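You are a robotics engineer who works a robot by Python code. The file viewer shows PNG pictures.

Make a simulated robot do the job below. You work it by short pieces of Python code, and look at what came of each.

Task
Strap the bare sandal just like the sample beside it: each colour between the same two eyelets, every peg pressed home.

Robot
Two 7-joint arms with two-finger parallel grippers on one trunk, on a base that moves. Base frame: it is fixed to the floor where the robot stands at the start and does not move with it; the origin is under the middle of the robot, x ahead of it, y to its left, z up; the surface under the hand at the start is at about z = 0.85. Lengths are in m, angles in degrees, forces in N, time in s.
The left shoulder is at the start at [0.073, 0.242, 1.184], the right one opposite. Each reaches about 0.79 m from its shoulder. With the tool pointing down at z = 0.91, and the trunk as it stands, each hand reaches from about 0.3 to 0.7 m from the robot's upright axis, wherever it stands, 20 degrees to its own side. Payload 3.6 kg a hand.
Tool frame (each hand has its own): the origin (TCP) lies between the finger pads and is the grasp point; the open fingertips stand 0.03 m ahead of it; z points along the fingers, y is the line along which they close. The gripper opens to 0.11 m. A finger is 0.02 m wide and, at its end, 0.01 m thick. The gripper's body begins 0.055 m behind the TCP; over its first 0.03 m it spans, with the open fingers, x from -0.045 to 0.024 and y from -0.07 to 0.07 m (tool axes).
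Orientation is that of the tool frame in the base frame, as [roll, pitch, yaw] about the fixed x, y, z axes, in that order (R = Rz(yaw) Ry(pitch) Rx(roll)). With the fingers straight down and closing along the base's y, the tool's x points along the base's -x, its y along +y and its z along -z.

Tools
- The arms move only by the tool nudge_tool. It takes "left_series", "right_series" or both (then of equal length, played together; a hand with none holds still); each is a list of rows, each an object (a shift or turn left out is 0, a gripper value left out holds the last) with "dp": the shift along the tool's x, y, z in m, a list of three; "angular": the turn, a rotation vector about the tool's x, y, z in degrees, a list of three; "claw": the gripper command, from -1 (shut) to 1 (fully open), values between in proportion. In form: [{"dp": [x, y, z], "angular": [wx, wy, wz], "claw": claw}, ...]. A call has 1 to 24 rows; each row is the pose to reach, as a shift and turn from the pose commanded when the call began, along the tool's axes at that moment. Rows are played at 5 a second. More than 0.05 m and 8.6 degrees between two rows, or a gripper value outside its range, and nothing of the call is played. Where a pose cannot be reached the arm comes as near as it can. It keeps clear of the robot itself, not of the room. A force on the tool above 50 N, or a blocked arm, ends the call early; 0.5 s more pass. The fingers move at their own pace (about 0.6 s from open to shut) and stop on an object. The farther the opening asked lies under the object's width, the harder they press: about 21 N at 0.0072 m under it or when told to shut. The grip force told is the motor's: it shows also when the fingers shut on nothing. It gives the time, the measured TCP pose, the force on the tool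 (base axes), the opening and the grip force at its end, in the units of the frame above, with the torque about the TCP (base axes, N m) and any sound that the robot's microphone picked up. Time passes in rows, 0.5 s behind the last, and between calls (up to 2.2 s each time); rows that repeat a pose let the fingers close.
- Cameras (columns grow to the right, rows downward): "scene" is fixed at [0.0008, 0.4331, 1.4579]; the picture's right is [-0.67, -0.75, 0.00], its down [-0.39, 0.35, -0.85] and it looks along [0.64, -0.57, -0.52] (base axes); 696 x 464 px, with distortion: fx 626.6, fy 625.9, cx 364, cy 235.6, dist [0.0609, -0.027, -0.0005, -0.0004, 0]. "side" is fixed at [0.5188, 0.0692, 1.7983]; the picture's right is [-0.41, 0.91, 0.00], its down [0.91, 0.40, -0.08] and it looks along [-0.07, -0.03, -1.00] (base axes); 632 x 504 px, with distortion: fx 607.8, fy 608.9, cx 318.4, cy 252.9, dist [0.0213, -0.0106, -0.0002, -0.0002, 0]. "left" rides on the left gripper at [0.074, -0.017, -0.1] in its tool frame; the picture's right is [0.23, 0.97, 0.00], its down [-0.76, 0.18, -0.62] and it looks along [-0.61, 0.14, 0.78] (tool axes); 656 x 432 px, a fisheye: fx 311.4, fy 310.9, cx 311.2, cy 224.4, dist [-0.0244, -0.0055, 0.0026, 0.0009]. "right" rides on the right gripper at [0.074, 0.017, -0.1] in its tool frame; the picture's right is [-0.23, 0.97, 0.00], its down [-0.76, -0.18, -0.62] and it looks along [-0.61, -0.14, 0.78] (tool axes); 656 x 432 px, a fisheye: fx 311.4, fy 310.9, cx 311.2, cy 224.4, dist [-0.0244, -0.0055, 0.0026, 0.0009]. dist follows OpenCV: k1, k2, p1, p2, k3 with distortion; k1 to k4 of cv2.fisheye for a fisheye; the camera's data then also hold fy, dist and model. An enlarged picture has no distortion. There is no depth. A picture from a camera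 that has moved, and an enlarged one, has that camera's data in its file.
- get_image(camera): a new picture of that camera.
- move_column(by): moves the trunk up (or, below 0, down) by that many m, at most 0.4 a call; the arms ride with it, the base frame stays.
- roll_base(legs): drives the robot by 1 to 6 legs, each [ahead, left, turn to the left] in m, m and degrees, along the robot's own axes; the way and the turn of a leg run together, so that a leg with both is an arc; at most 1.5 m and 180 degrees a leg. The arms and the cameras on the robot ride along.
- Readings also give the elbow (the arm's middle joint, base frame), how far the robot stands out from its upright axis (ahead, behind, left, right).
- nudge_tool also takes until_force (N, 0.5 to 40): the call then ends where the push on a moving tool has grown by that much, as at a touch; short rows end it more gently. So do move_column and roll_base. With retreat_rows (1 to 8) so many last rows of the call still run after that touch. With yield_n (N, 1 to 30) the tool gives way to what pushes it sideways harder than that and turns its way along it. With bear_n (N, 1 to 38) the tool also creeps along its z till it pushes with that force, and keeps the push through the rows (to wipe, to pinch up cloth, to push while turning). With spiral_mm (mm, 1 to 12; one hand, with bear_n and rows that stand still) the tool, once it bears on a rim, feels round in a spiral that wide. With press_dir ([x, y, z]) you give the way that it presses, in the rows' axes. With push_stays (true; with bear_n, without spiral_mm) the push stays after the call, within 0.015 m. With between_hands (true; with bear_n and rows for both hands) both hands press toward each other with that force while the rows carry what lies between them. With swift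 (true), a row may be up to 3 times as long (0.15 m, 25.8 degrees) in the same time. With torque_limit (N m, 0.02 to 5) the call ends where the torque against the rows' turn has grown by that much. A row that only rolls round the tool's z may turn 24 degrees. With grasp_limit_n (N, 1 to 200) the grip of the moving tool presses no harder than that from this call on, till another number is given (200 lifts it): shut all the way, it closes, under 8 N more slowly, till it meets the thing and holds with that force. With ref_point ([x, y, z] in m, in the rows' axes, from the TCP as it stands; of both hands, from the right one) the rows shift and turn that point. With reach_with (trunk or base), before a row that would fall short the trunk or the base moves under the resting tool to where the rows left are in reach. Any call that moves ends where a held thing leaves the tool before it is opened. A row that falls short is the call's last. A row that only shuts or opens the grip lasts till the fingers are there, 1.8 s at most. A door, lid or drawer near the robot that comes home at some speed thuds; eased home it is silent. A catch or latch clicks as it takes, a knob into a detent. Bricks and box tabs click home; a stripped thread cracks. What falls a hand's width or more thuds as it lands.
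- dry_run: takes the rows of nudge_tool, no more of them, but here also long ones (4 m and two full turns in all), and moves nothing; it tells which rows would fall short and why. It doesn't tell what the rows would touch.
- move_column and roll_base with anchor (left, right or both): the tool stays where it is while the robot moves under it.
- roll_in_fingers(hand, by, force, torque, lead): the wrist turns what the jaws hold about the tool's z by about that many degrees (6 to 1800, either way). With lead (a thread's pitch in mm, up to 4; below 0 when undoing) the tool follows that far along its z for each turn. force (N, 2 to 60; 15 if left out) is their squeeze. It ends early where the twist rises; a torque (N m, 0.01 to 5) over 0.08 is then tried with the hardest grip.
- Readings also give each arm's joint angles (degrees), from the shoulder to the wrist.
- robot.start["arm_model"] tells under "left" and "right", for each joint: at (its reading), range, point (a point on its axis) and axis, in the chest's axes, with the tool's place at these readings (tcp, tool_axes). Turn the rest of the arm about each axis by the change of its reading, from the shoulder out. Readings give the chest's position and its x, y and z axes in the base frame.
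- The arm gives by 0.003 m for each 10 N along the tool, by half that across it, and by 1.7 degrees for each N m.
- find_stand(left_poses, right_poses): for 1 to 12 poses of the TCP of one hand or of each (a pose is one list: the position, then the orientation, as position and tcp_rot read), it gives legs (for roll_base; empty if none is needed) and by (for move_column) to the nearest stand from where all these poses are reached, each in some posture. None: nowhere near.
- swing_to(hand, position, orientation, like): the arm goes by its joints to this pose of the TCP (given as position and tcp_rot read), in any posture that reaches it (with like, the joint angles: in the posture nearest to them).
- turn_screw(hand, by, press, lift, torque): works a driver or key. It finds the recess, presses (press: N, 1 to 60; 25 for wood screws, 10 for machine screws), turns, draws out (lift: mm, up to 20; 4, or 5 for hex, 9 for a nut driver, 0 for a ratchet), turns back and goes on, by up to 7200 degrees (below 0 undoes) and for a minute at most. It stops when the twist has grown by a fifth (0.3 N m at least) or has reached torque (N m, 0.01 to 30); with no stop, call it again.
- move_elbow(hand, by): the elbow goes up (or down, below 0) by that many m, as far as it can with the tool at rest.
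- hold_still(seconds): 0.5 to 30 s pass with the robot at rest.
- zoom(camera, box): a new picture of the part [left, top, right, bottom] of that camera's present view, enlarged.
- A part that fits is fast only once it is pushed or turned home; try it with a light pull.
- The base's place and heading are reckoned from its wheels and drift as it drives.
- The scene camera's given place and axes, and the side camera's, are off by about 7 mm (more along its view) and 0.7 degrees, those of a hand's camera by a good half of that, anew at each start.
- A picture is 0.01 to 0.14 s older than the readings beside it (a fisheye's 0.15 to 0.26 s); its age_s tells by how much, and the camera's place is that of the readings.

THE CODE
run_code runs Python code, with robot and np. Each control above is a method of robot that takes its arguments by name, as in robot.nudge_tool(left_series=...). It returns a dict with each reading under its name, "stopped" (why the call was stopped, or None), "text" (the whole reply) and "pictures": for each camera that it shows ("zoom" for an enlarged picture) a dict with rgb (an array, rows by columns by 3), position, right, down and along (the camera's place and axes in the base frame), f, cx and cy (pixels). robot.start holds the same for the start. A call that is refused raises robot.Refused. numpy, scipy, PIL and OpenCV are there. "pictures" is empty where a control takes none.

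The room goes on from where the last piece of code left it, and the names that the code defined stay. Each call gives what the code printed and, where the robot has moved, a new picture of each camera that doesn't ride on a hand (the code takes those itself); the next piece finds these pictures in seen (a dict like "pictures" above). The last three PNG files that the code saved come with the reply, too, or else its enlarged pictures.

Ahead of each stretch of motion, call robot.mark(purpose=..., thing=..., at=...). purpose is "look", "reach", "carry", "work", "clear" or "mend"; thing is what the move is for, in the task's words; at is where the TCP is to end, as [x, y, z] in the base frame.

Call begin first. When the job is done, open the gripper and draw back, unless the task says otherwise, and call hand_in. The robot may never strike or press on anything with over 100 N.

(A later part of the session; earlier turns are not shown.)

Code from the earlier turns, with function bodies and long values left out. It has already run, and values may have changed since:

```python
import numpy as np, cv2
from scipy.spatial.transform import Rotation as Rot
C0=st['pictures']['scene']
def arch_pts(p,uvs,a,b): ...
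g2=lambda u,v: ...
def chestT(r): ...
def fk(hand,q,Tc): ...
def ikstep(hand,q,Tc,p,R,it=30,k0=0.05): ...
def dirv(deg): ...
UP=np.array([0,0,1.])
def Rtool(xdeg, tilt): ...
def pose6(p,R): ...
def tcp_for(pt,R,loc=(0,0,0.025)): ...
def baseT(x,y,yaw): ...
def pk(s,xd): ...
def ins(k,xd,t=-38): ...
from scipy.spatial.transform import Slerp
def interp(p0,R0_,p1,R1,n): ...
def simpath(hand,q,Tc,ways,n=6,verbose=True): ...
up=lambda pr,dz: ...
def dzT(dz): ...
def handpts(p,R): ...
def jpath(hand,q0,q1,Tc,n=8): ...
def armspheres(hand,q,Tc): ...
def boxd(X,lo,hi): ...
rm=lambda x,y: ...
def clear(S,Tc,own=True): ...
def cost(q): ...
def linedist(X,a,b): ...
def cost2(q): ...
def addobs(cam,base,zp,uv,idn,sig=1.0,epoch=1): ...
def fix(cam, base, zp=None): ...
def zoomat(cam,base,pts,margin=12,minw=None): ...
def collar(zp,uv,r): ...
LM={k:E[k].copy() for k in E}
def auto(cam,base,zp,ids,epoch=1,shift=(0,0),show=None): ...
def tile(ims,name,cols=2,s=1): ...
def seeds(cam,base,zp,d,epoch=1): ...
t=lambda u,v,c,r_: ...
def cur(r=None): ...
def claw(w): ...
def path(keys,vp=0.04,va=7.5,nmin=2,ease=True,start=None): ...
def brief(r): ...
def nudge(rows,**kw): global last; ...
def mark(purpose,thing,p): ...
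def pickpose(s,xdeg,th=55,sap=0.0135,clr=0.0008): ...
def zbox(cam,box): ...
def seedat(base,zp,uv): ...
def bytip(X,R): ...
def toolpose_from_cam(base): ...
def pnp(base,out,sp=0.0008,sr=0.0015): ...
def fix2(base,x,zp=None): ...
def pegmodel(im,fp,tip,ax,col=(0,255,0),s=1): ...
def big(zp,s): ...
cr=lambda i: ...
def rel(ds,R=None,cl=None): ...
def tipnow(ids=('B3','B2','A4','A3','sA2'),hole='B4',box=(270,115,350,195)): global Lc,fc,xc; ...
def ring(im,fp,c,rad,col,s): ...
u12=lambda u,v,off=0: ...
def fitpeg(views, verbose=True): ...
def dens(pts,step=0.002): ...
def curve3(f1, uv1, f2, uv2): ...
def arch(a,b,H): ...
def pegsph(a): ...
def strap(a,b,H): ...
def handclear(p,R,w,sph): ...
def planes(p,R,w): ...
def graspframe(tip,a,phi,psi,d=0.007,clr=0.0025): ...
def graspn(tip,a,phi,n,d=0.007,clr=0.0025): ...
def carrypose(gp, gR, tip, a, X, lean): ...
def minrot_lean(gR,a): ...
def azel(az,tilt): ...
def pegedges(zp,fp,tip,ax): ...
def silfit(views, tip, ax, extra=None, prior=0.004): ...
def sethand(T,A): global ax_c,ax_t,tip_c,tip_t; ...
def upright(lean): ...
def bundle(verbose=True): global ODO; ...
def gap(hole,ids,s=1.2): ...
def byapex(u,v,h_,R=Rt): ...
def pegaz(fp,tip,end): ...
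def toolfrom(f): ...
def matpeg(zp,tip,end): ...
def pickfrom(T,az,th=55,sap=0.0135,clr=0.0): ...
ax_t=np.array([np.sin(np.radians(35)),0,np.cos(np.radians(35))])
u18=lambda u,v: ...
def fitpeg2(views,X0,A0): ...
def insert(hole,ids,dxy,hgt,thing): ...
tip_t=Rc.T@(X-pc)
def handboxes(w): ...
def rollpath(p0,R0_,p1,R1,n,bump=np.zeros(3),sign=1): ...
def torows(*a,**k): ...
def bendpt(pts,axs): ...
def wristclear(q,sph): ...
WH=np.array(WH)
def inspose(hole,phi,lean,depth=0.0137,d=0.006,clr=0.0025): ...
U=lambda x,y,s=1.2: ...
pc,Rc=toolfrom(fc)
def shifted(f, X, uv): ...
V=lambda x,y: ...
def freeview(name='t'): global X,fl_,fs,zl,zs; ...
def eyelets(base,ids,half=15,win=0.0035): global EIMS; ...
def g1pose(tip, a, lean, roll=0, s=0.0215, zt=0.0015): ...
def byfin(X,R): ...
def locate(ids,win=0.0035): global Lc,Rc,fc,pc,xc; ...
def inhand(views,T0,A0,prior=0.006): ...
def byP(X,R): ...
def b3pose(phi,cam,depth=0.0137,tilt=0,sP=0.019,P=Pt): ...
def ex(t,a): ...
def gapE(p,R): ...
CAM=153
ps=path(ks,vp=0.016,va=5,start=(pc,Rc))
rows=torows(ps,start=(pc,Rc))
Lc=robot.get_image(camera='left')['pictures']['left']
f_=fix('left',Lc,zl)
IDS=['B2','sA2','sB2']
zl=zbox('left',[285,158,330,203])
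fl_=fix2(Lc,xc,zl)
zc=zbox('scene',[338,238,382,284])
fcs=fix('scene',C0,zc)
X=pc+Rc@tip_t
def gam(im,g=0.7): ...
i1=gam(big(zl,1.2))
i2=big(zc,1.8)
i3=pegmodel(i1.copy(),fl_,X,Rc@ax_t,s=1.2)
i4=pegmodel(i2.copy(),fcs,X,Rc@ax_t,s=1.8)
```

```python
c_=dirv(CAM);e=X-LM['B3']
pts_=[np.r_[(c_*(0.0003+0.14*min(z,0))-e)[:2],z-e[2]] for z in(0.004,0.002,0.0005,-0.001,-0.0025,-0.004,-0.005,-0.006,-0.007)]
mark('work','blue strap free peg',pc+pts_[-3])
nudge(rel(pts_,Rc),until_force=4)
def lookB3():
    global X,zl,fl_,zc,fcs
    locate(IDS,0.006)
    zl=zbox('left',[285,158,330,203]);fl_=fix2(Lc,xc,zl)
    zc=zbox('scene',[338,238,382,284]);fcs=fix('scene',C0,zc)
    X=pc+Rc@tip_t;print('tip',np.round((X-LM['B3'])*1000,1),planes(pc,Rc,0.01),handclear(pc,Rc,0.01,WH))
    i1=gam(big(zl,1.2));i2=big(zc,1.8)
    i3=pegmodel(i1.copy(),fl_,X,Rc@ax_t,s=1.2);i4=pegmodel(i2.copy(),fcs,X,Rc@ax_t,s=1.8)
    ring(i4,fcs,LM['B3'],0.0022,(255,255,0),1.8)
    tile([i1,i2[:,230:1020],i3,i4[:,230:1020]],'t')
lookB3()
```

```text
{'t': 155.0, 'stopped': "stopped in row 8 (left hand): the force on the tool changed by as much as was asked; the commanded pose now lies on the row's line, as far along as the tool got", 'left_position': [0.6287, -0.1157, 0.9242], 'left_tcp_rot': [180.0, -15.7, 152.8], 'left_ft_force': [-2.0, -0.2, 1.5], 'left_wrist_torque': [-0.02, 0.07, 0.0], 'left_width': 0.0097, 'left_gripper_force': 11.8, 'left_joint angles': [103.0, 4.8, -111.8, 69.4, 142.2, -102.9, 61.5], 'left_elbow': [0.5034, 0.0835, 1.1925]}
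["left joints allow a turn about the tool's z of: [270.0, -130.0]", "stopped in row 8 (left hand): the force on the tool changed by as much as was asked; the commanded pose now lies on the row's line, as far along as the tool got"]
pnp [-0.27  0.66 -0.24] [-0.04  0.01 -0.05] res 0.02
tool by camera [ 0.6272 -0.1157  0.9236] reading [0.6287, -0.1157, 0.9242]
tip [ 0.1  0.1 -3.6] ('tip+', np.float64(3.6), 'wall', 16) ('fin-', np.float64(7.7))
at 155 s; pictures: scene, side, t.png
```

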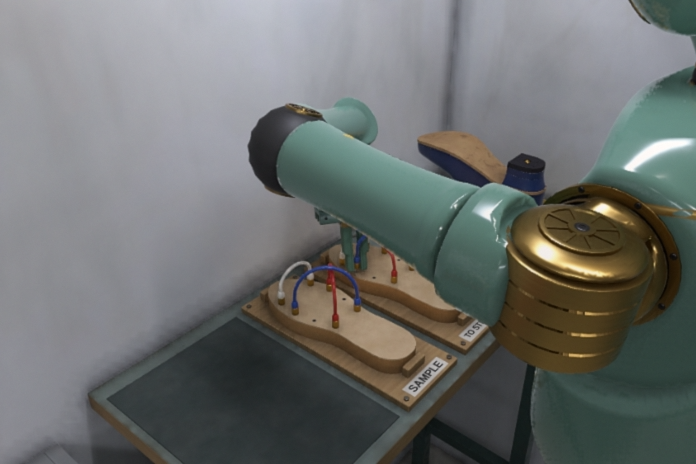

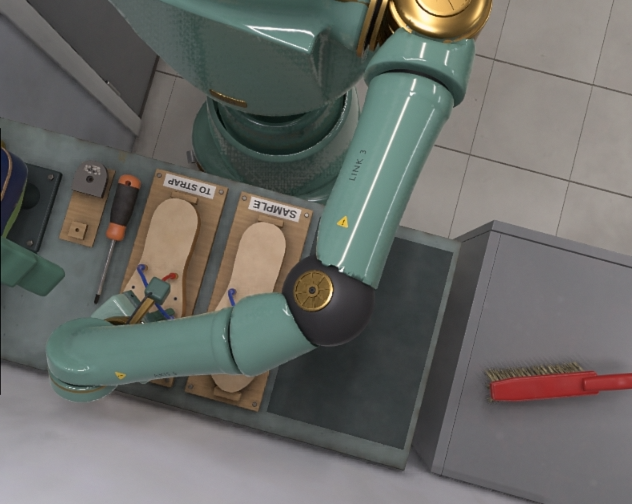

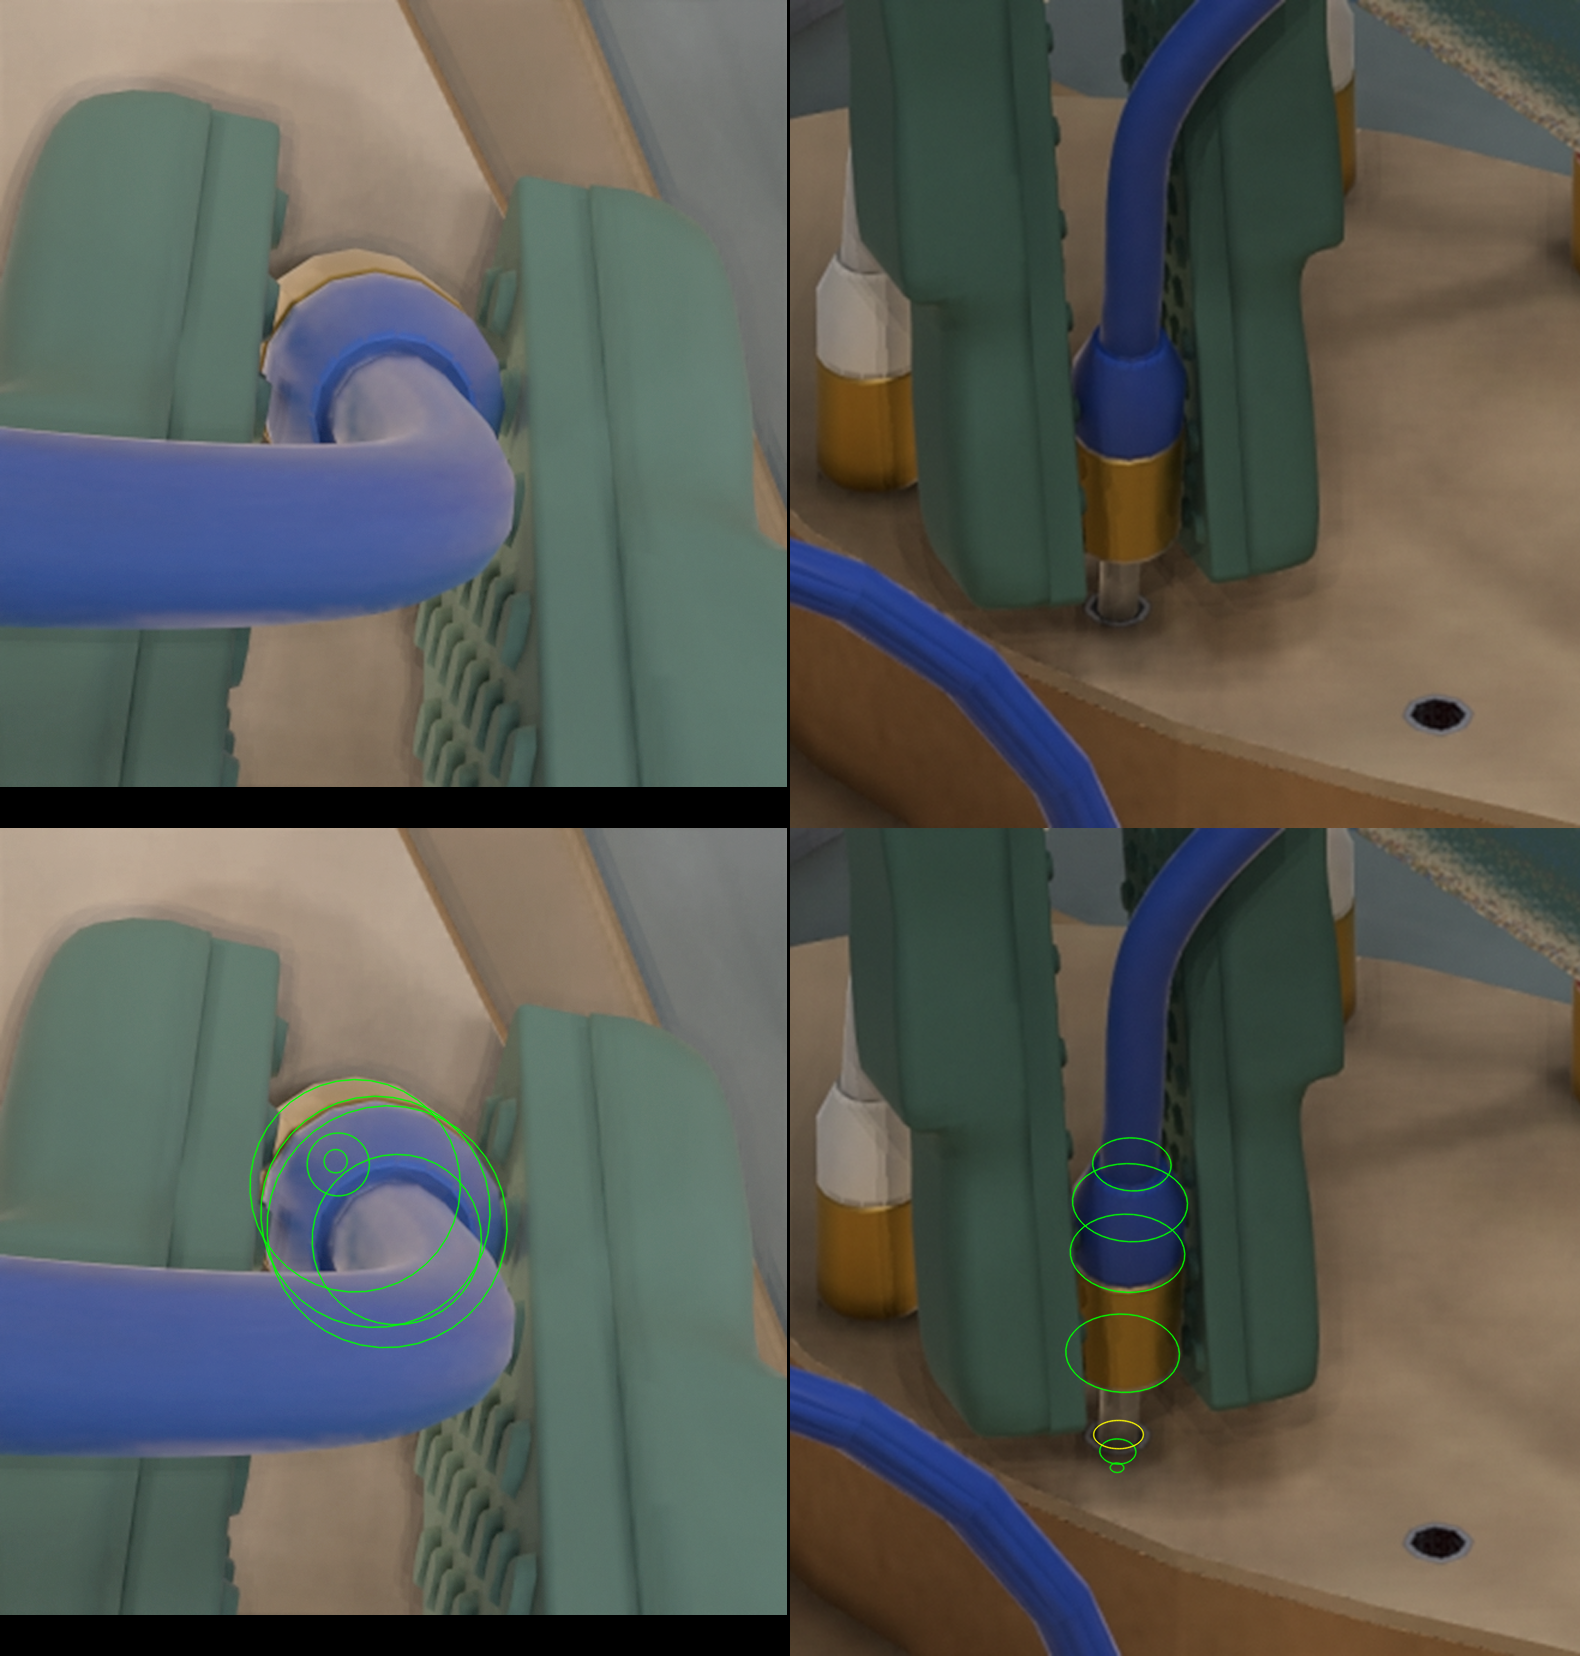

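```python
Pr=tip_t-ax_t*0.0257;P0=pc+Rc@Pr;P1=LM['B3']+UP*(0.0257-0.0045)-dirv(CAM)*0.0003
R1_=Rtool(156,8)
print(P0-LM['B3'],handclear(P1-R1_@Pr,R1_,0.01,WH),handclear(P1-R1_@Pr-UP*0.004,R1_,0.013,WH),planes(P1-R1_@Pr,R1_,0.01))
sl_=Slerp([0,1],Rot.from_matrix([Rc,R1_]))
ps=[(pc,Rc)]+[((P0+(P1-P0)*t)-sl_(t).as_matrix()@Pr,sl_(t).as_matrix()) for t in(0.12,0.32,0.54,0.76,0.92,1)]
mark('work','blue strap free peg',ps[-1][0])
rows=torows(ps,start=(pc,Rc))
for r_ in rows: r_['claw']=-1
nudge(rows,grasp_limit_n=3)
locate(IDS,0.006)
P_=pc+Rc@Pr;print(np.round((P_-LM['B3'])*1000,1))
A_=-UP;sethand(P_+A_*0.0257,A_)
lookB3()
```

```text
[-0.0035  0.0021  0.0217] ('fin+', np.float64(6.3)) ('fin+', np.float64(5.8)) ('tip+', np.float64(4.7), 'wall', 34)
{'t': 156.6, 'stopped': None, 'left_position': [0.6304, -0.1156, 0.9252], 'left_tcp_rot': [-179.9, -8.4, 156.0], 'left_ft_force': [-3.2, 0.3, -0.5], 'left_wrist_torque': [-0.02, 0.11, -0.01], 'left_width': 0.01, 'left_gripper_force': 11.9, 'left_joint angles': [104.1, 9.1, -110.8, 77.7, 133.3, -93.8, 65.0], 'left_elbow': [0.5037, 0.1038, 1.1965]}
["left joints allow a turn about the tool's z of: [270.0, -130.0]"]
pnp [-1.38  0.2  -0.57] [-0.04  0.14 -0.21] res 0.11
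tool by camera [ 0.6278 -0.1158  0.925 ] reading [0.6304, -0.1156, 0.9252]
[-1.4  0.8 22. ]
pnp [-1.38  0.2  -0.57] [-0.04  0.14 -0.21] res 0.11
tool by camera [ 0.6278 -0.1158  0.925 ] reading [0.6304, -0.1156, 0.9252]
tip [-1.4  0.8 -3.7] ('tip+', np.float64(5.4), 'wall', 35) ('fin+', np.float64(8.2))
at 157 s; pictures: scene, side, t.png
```

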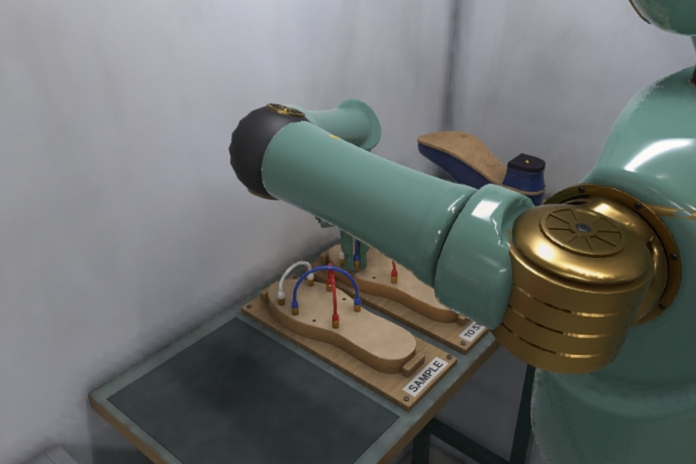

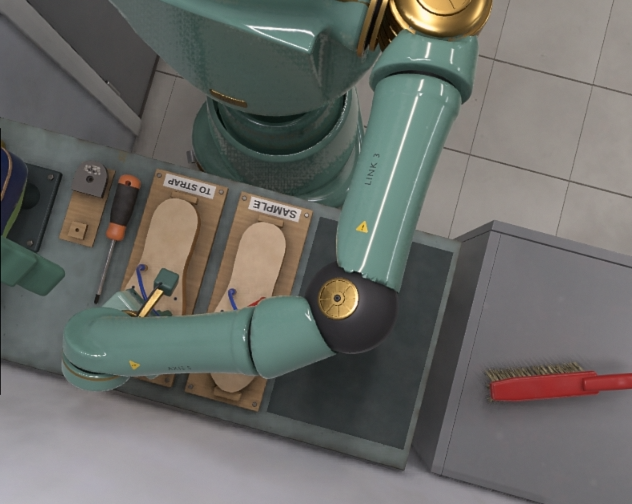

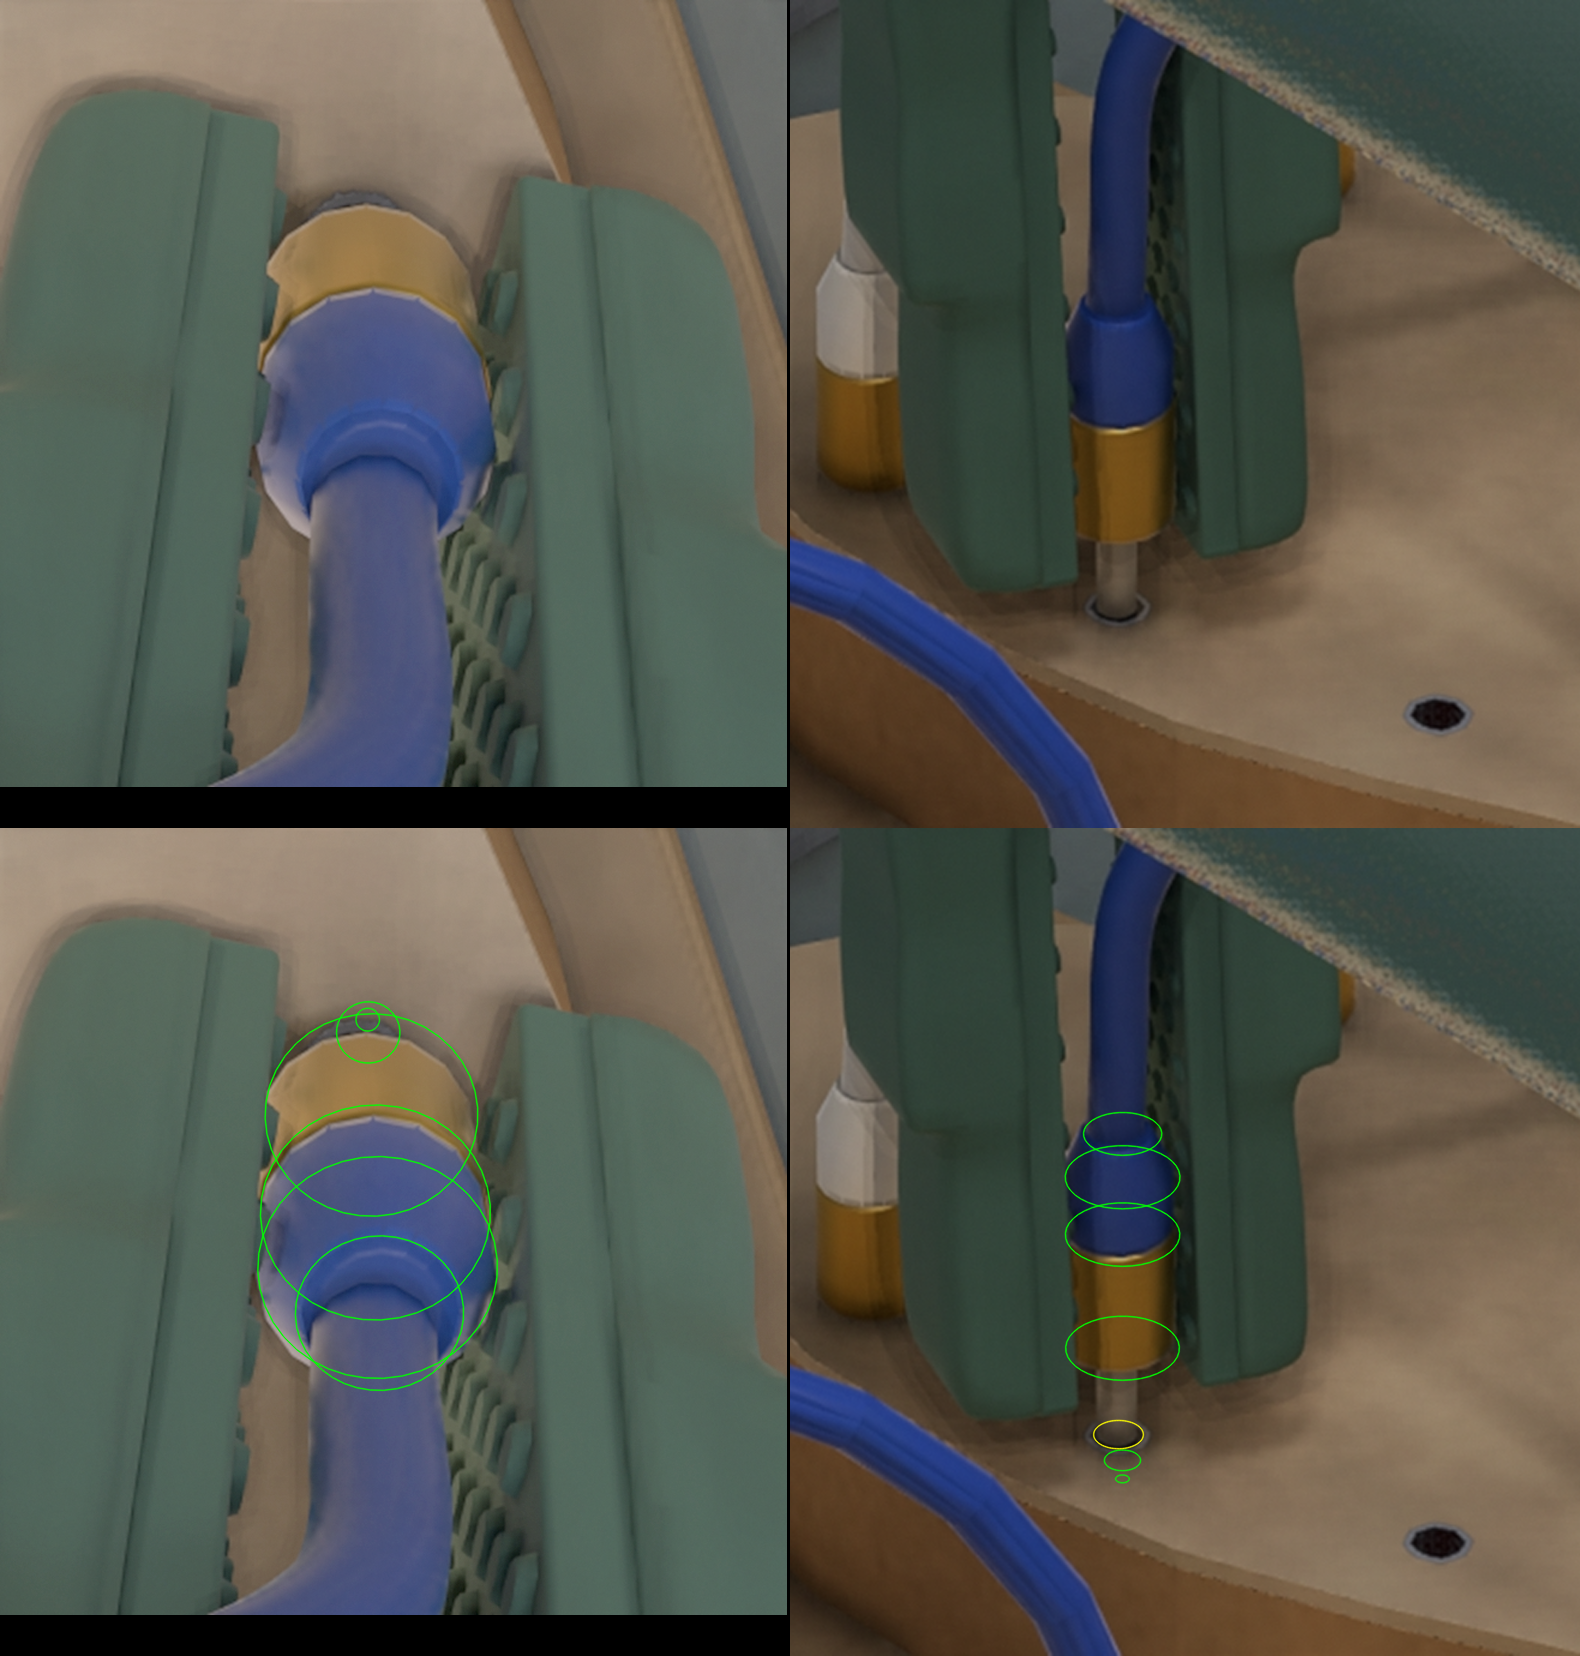

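```python
W=lambda x,y:U(x-790+230,y,1.8)
fcs2=shifted(fcs,LM['B2'],W(1438,715))
views=[(fl_,[('ring',0.0139,0.0052,U(368,206)),('ring',0.0139,0.0052,U(310,222)),('ring',0.0139,0.0052,U(445,240)),('ring',0.0257,0.005,U(372,291)),('ring',0.0257,0.005,U(300,317)),('ring',0.0257,0.005,U(450,322)),('ring',0.0362,0.0031,U(380,405)),('ring',0.0362,0.0031,U(298,478)),('ring',0.0362,0.0031,U(462,478))]),
 (fcs2,[('ring',0.0139,0.0052,W(1120,543)),('ring',0.0257,0.0052,W(1120,428)),('side',0,0,W(1117,575)),('side',0,0,W(1120,350))])]
Tq,Aq=inhand(views,X,-UP);print(np.round((Tq-LM['B3'])*1000,1),planes(pc,Rc,0.01))
i3=pegmodel(gam(big(zl,1.2)),fl_,Tq,Aq,s=1.2);i4=pegmodel(big(zc,1.8),fcs2,Tq,Aq,s=1.8);tile([i3,i4[:,230:1020]],'t')
```

```text
tip [ 0.6225 -0.1135  0.8858] axis [ 0.0537 -0.0249 -0.9982] az -24.9 tilt 3.4 res [ 0.5  0.3  0.3  0.6  0.5  1.4  2.5  1.7  1.1  1.8  2.5  0.1  1.5 -0.1 -0. ]
tip_t [-0.  -0.  39.7] phi -11.8 collar mid [ 4.  -0.  20.4]
[ 0.2  0.  -2.3] ('tip+', np.float64(5.4), 'wall', 35)
at 157 s; pictures: t.png
```

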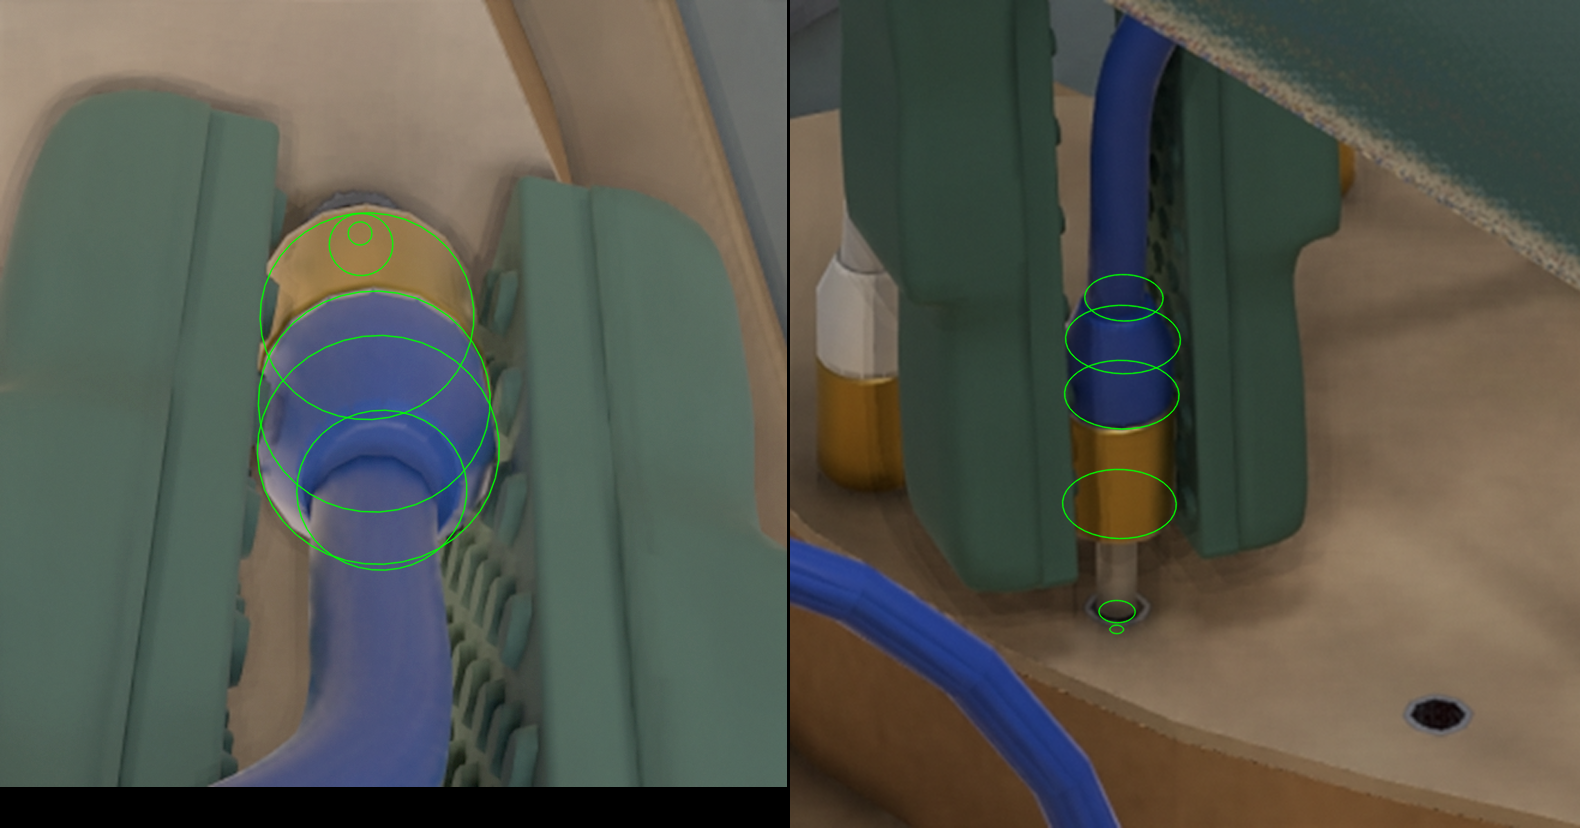

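```python
s_=dirv(168)*0.0005
mark('work','blue strap free peg',pc-UP*0.006)
rows=rel([s_*0.6]+[s_-UP*z for z in(0.0005,0.002,0.0035,0.005,0.0065,0.008)],Rc,cl=-1)
nudge(rows,grasp_limit_n=200,until_force=15)
lookB3()
```

```text
{'t': 158.4, 'stopped': None, 'left_position': [0.6303, -0.1156, 0.9199], 'left_tcp_rot': [-179.8, -8.0, 155.9], 'left_ft_force': [-2.7, -0.1, 7.6], 'left_wrist_torque': [0.05, 0.14, -0.03], 'left_width': 0.0095, 'left_gripper_force': 21.0, 'left_joint angles': [103.4, 9.3, -110.8, 77.8, 132.2, -93.0, 64.7], 'left_elbow': [0.5008, 0.1044, 1.1968]}
["left joints allow a turn about the tool's z of: [270.0, -130.0]"]
pnp [-0.51  0.4   0.79] [-0.04  0.03 -0.07] res 0.05
tool by camera [ 0.6288 -0.1161  0.9196] reading [0.6303, -0.1156, 0.9199]
tip [ 1.4 -0.5 -7.7] ('tip+', np.float64(0.1), 'wall', 35) ('fin+', np.float64(6.5))
at 158 s; pictures: scene, side, t.png
```

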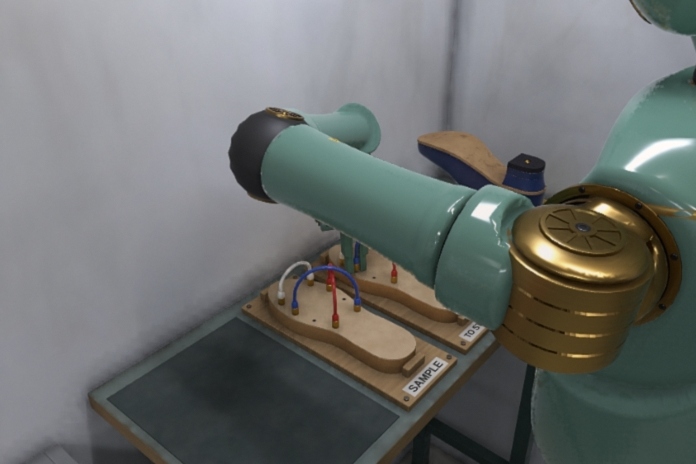

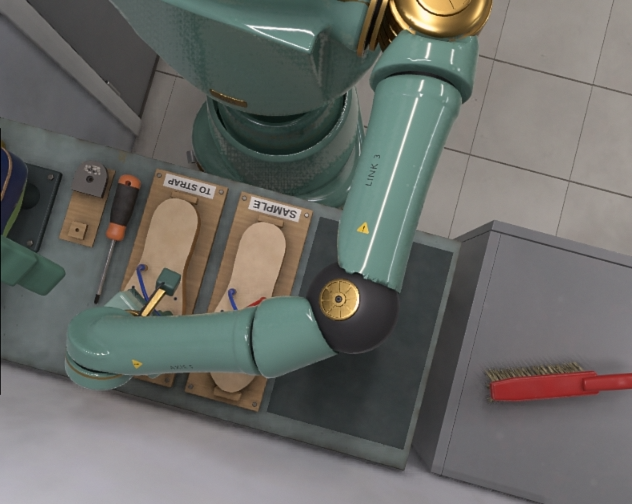

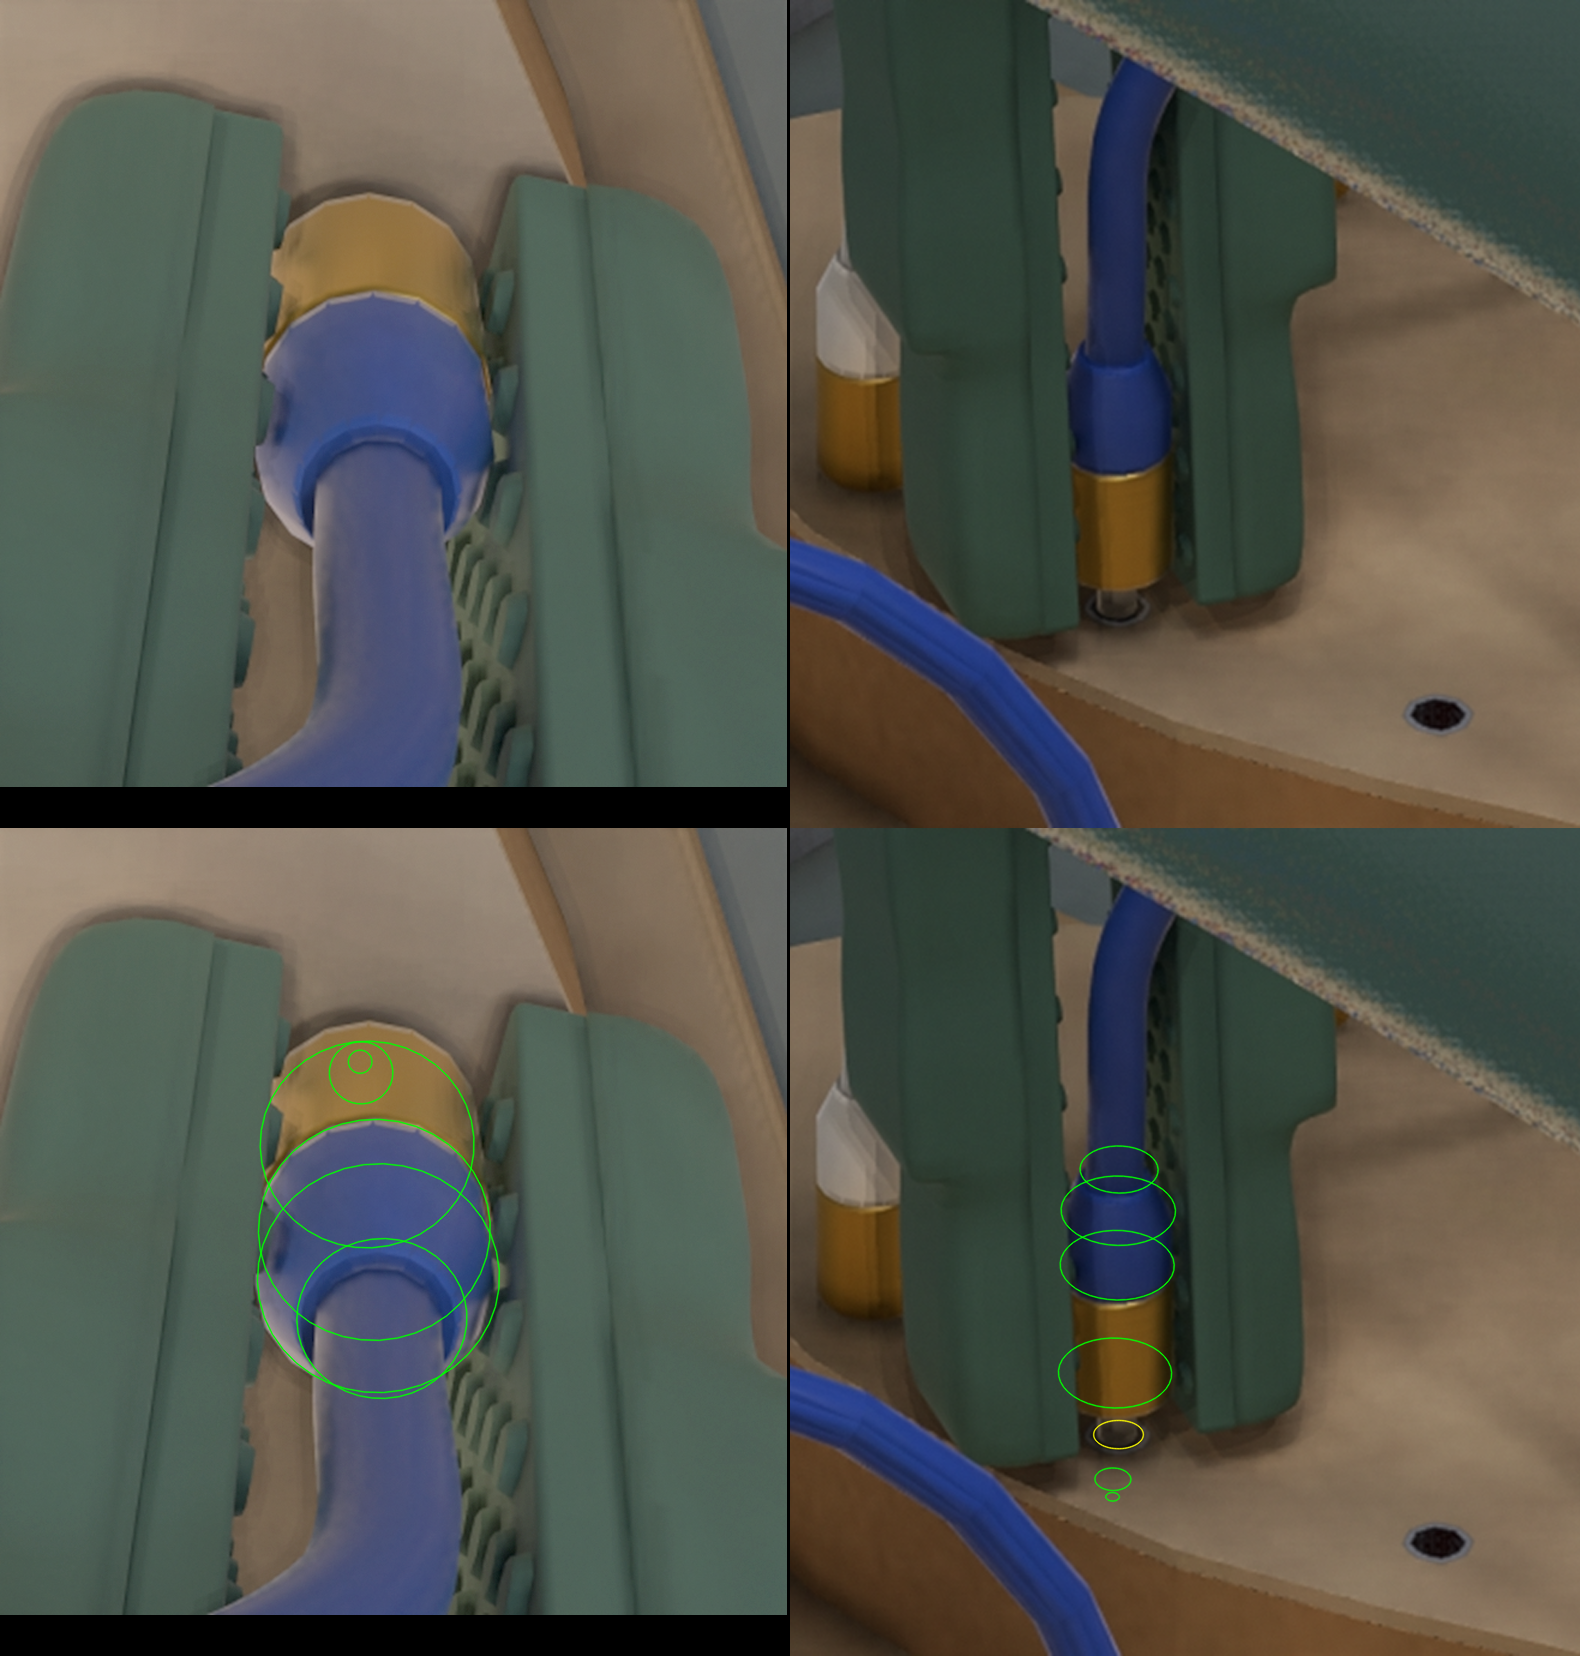

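```python
s_=dirv(165)*0.0005;c_=dirv(156)*0.001
mark('reach','blue strap free peg',pc+UP*0.009+c_)
rows=rel([s_+UP*0.0023,s_+UP*0.0025,s_+UP*0.003,s_+c_*0.5+UP*0.0075,s_+c_+UP*0.0113,s_+c_+UP*0.0113,s_+c_+UP*0.0113,s_+c_+UP*0.0113],Rc)
for i,r_ in enumerate(rows): r_['claw']=-1 if (i==0 or i>=6) else claw(0.0135)
nudge(rows)
locate(IDS,0.006)
sethand(LM['B3']-UP*0.0077,-UP);print(np.round(tip_t*1000,1))
lookB3()
```

```text
{'t': 160.5, 'stopped': None, 'left_position': [0.628, -0.1148, 0.9288], 'left_tcp_rot': [-179.9, -8.1, 156.0], 'left_ft_force': [-1.6, -0.5, 1.1], 'left_wrist_torque': [-0.02, 0.06, -0.01], 'left_width': 0.0096, 'left_gripper_force': 21.5, 'left_joint angles': [104.5, 9.5, -110.6, 78.4, 133.2, -93.9, 65.4], 'left_elbow': [0.5022, 0.1076, 1.1997]}
['left_mean force: [-0.58, -0.12, 0.75]', 'right_mean force: [0.24, 0.02, 0.08]', "left joints allow a turn about the tool's z of: [270.0, -130.0]"]
pnp [-1.26  0.34  0.72] [-0.12  0.1  -0.2 ] res 0.1
tool by camera [ 0.6284 -0.1156  0.9279] reading [0.628, -0.1148, 0.9288]
[-0.4 -0.5 48. ]
pnp [-1.26  0.34  0.72] [-0.12  0.1  -0.19] res 0.1
tool by camera [ 0.6284 -0.1156  0.9279] reading [0.628, -0.1148, 0.9288]
tip [ 0.   0.  -7.7] ('tip+', np.float64(8.4), 'wall', 35) ('fin+', np.float64(8.2))
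at 161 s; pictures: scene, side, t.png
```

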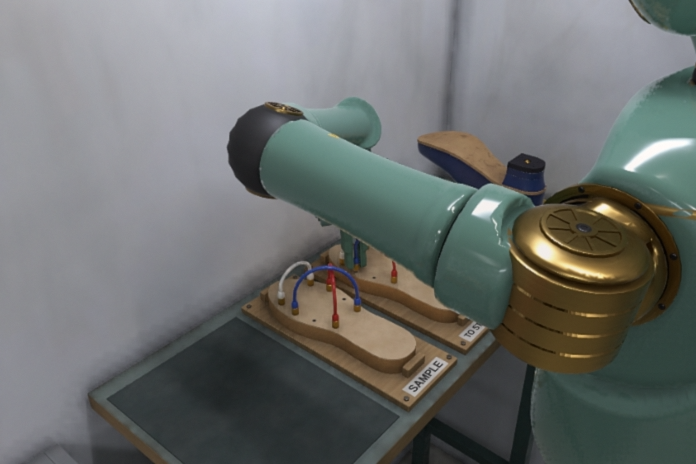

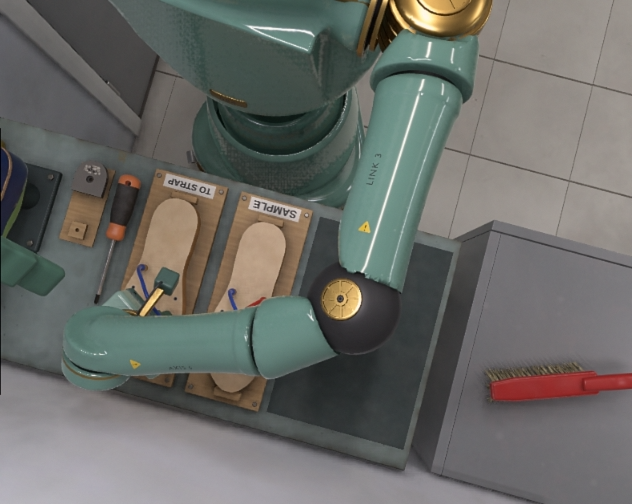

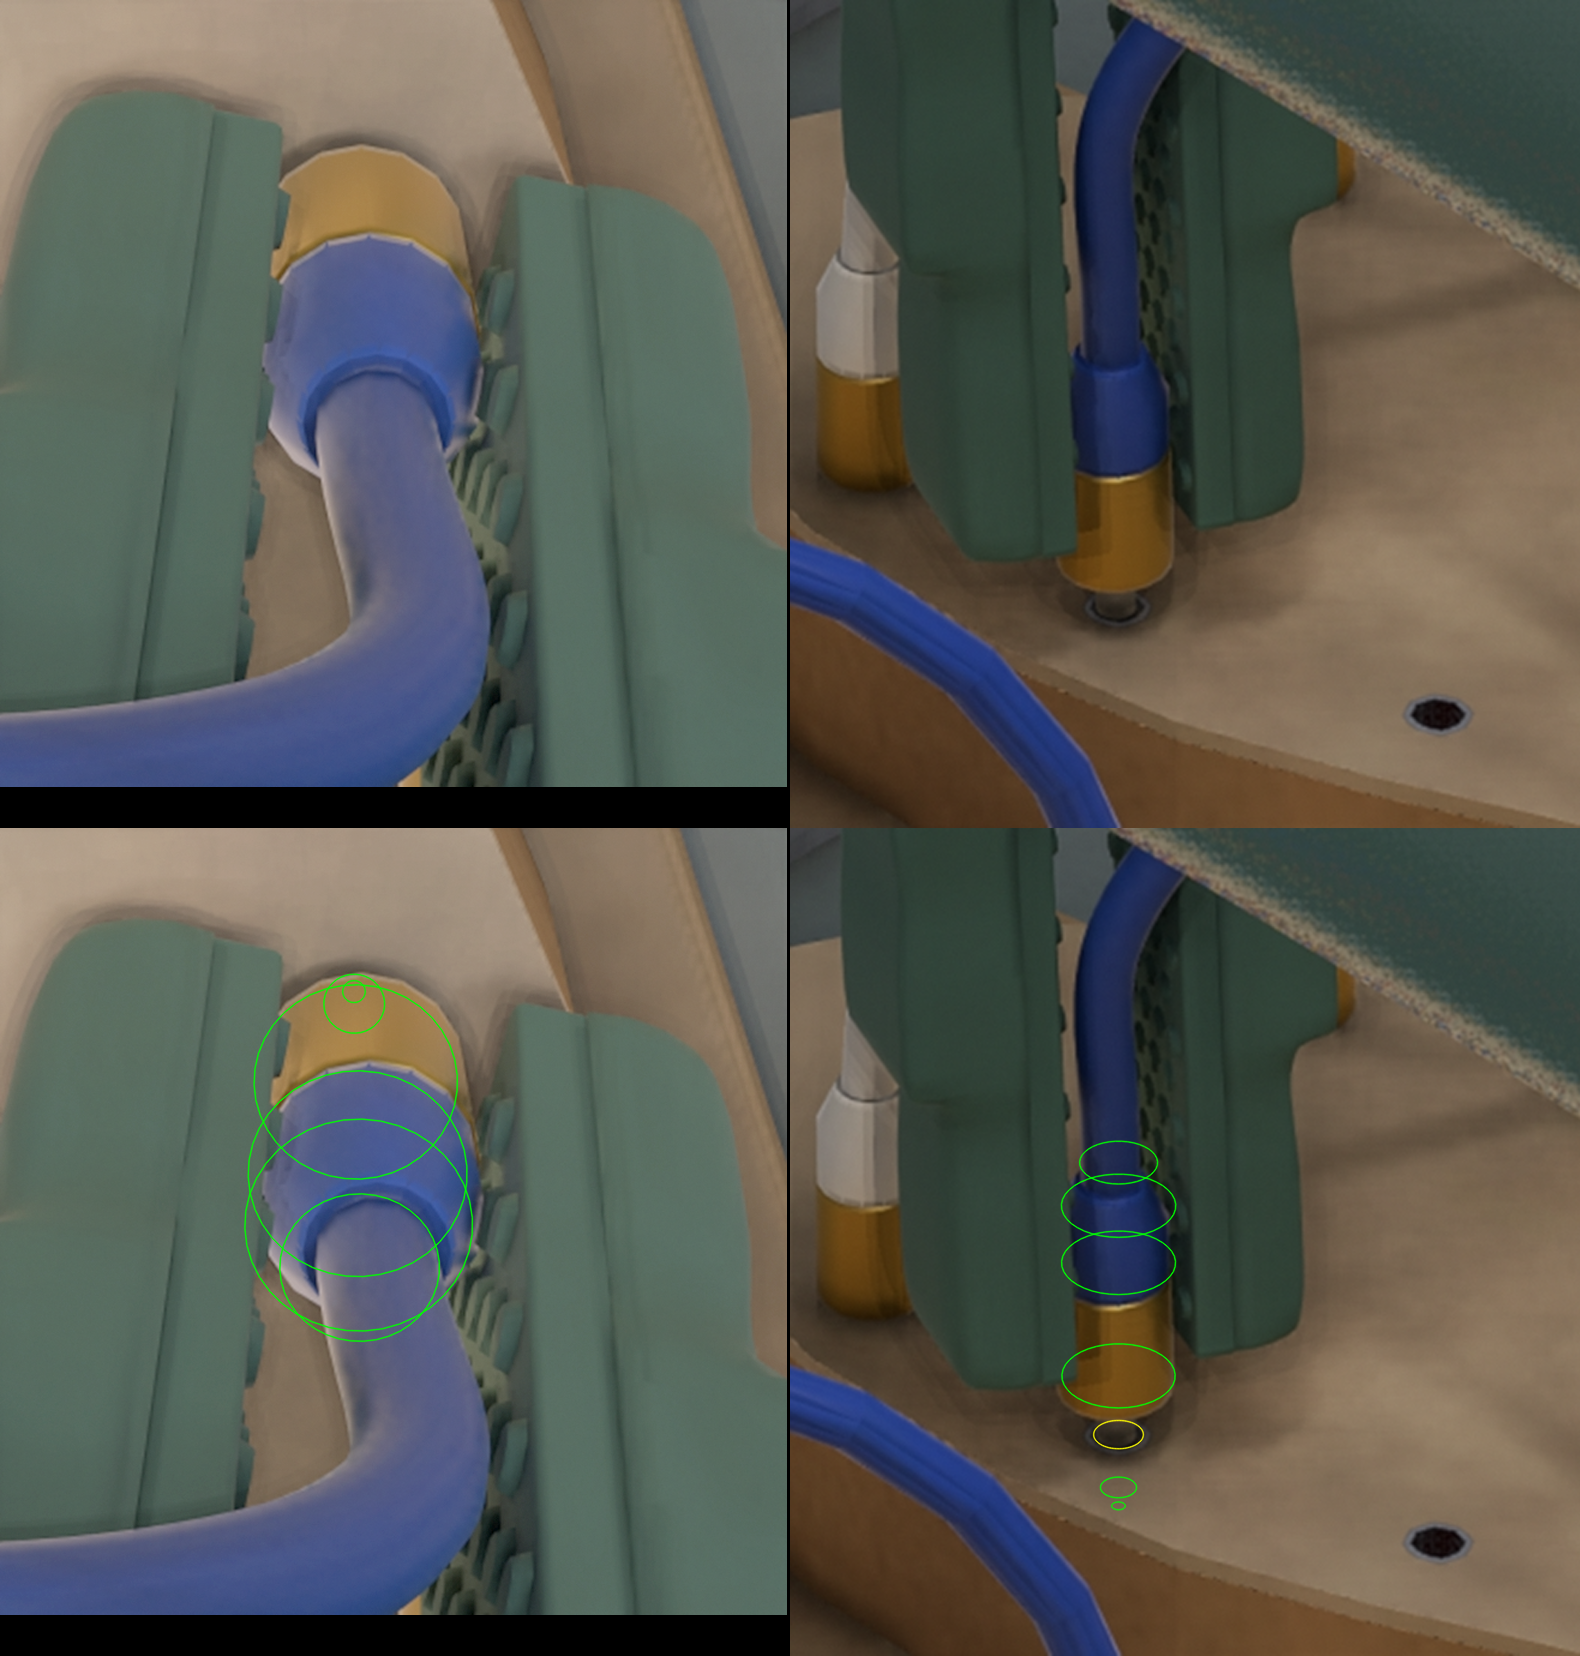

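```python
mark('work','blue strap free peg',pc-UP*0.0055)
nudge(rel([(0,0,z) for z in np.linspace(-0.0013,-0.012,9)],Rc),until_force=24)
locate(IDS,0.006)
sethand(LM['B3']-UP*0.0137,-UP);print(np.round(tip_t*1000,1))
lookB3()
```

```text
{'t': 162.7, 'stopped': None, 'left_position': [0.6293, -0.1167, 0.9224], 'left_tcp_rot': [-179.9, -8.1, 156.0], 'left_ft_force': [-2.3, 1.8, 14.4], 'left_wrist_torque': [0.07, 0.13, -0.02], 'left_width': 0.0096, 'left_gripper_force': 21.2, 'left_joint angles': [103.6, 9.1, -110.7, 77.6, 132.5, -93.5, 65.0], 'left_elbow': [0.506, 0.1015, 1.1947]}
["left joints allow a turn about the tool's z of: [270.0, -130.0]", 'heard: snap']
pnp [ 0.02  0.39 -0.4 ] [-0.03 -0.01 -0.07] res 0.01
tool by camera [ 0.6284 -0.1161  0.9221] reading [0.6293, -0.1167, 0.9224]
[-0.1 -0.1 48.2]
pnp [ 0.02  0.38 -0.4 ] [-0.03 -0.01 -0.07] res 0.01
tool by camera [ 0.6284 -0.1161  0.9221] reading [0.6293, -0.1167, 0.9224]
tip [ -0.   -0.  -13.7] ('tip-', np.float64(2.5), 'wall', 35) ('fin+', np.float64(7.1))
at 163 s; pictures: scene, side, t.png
```

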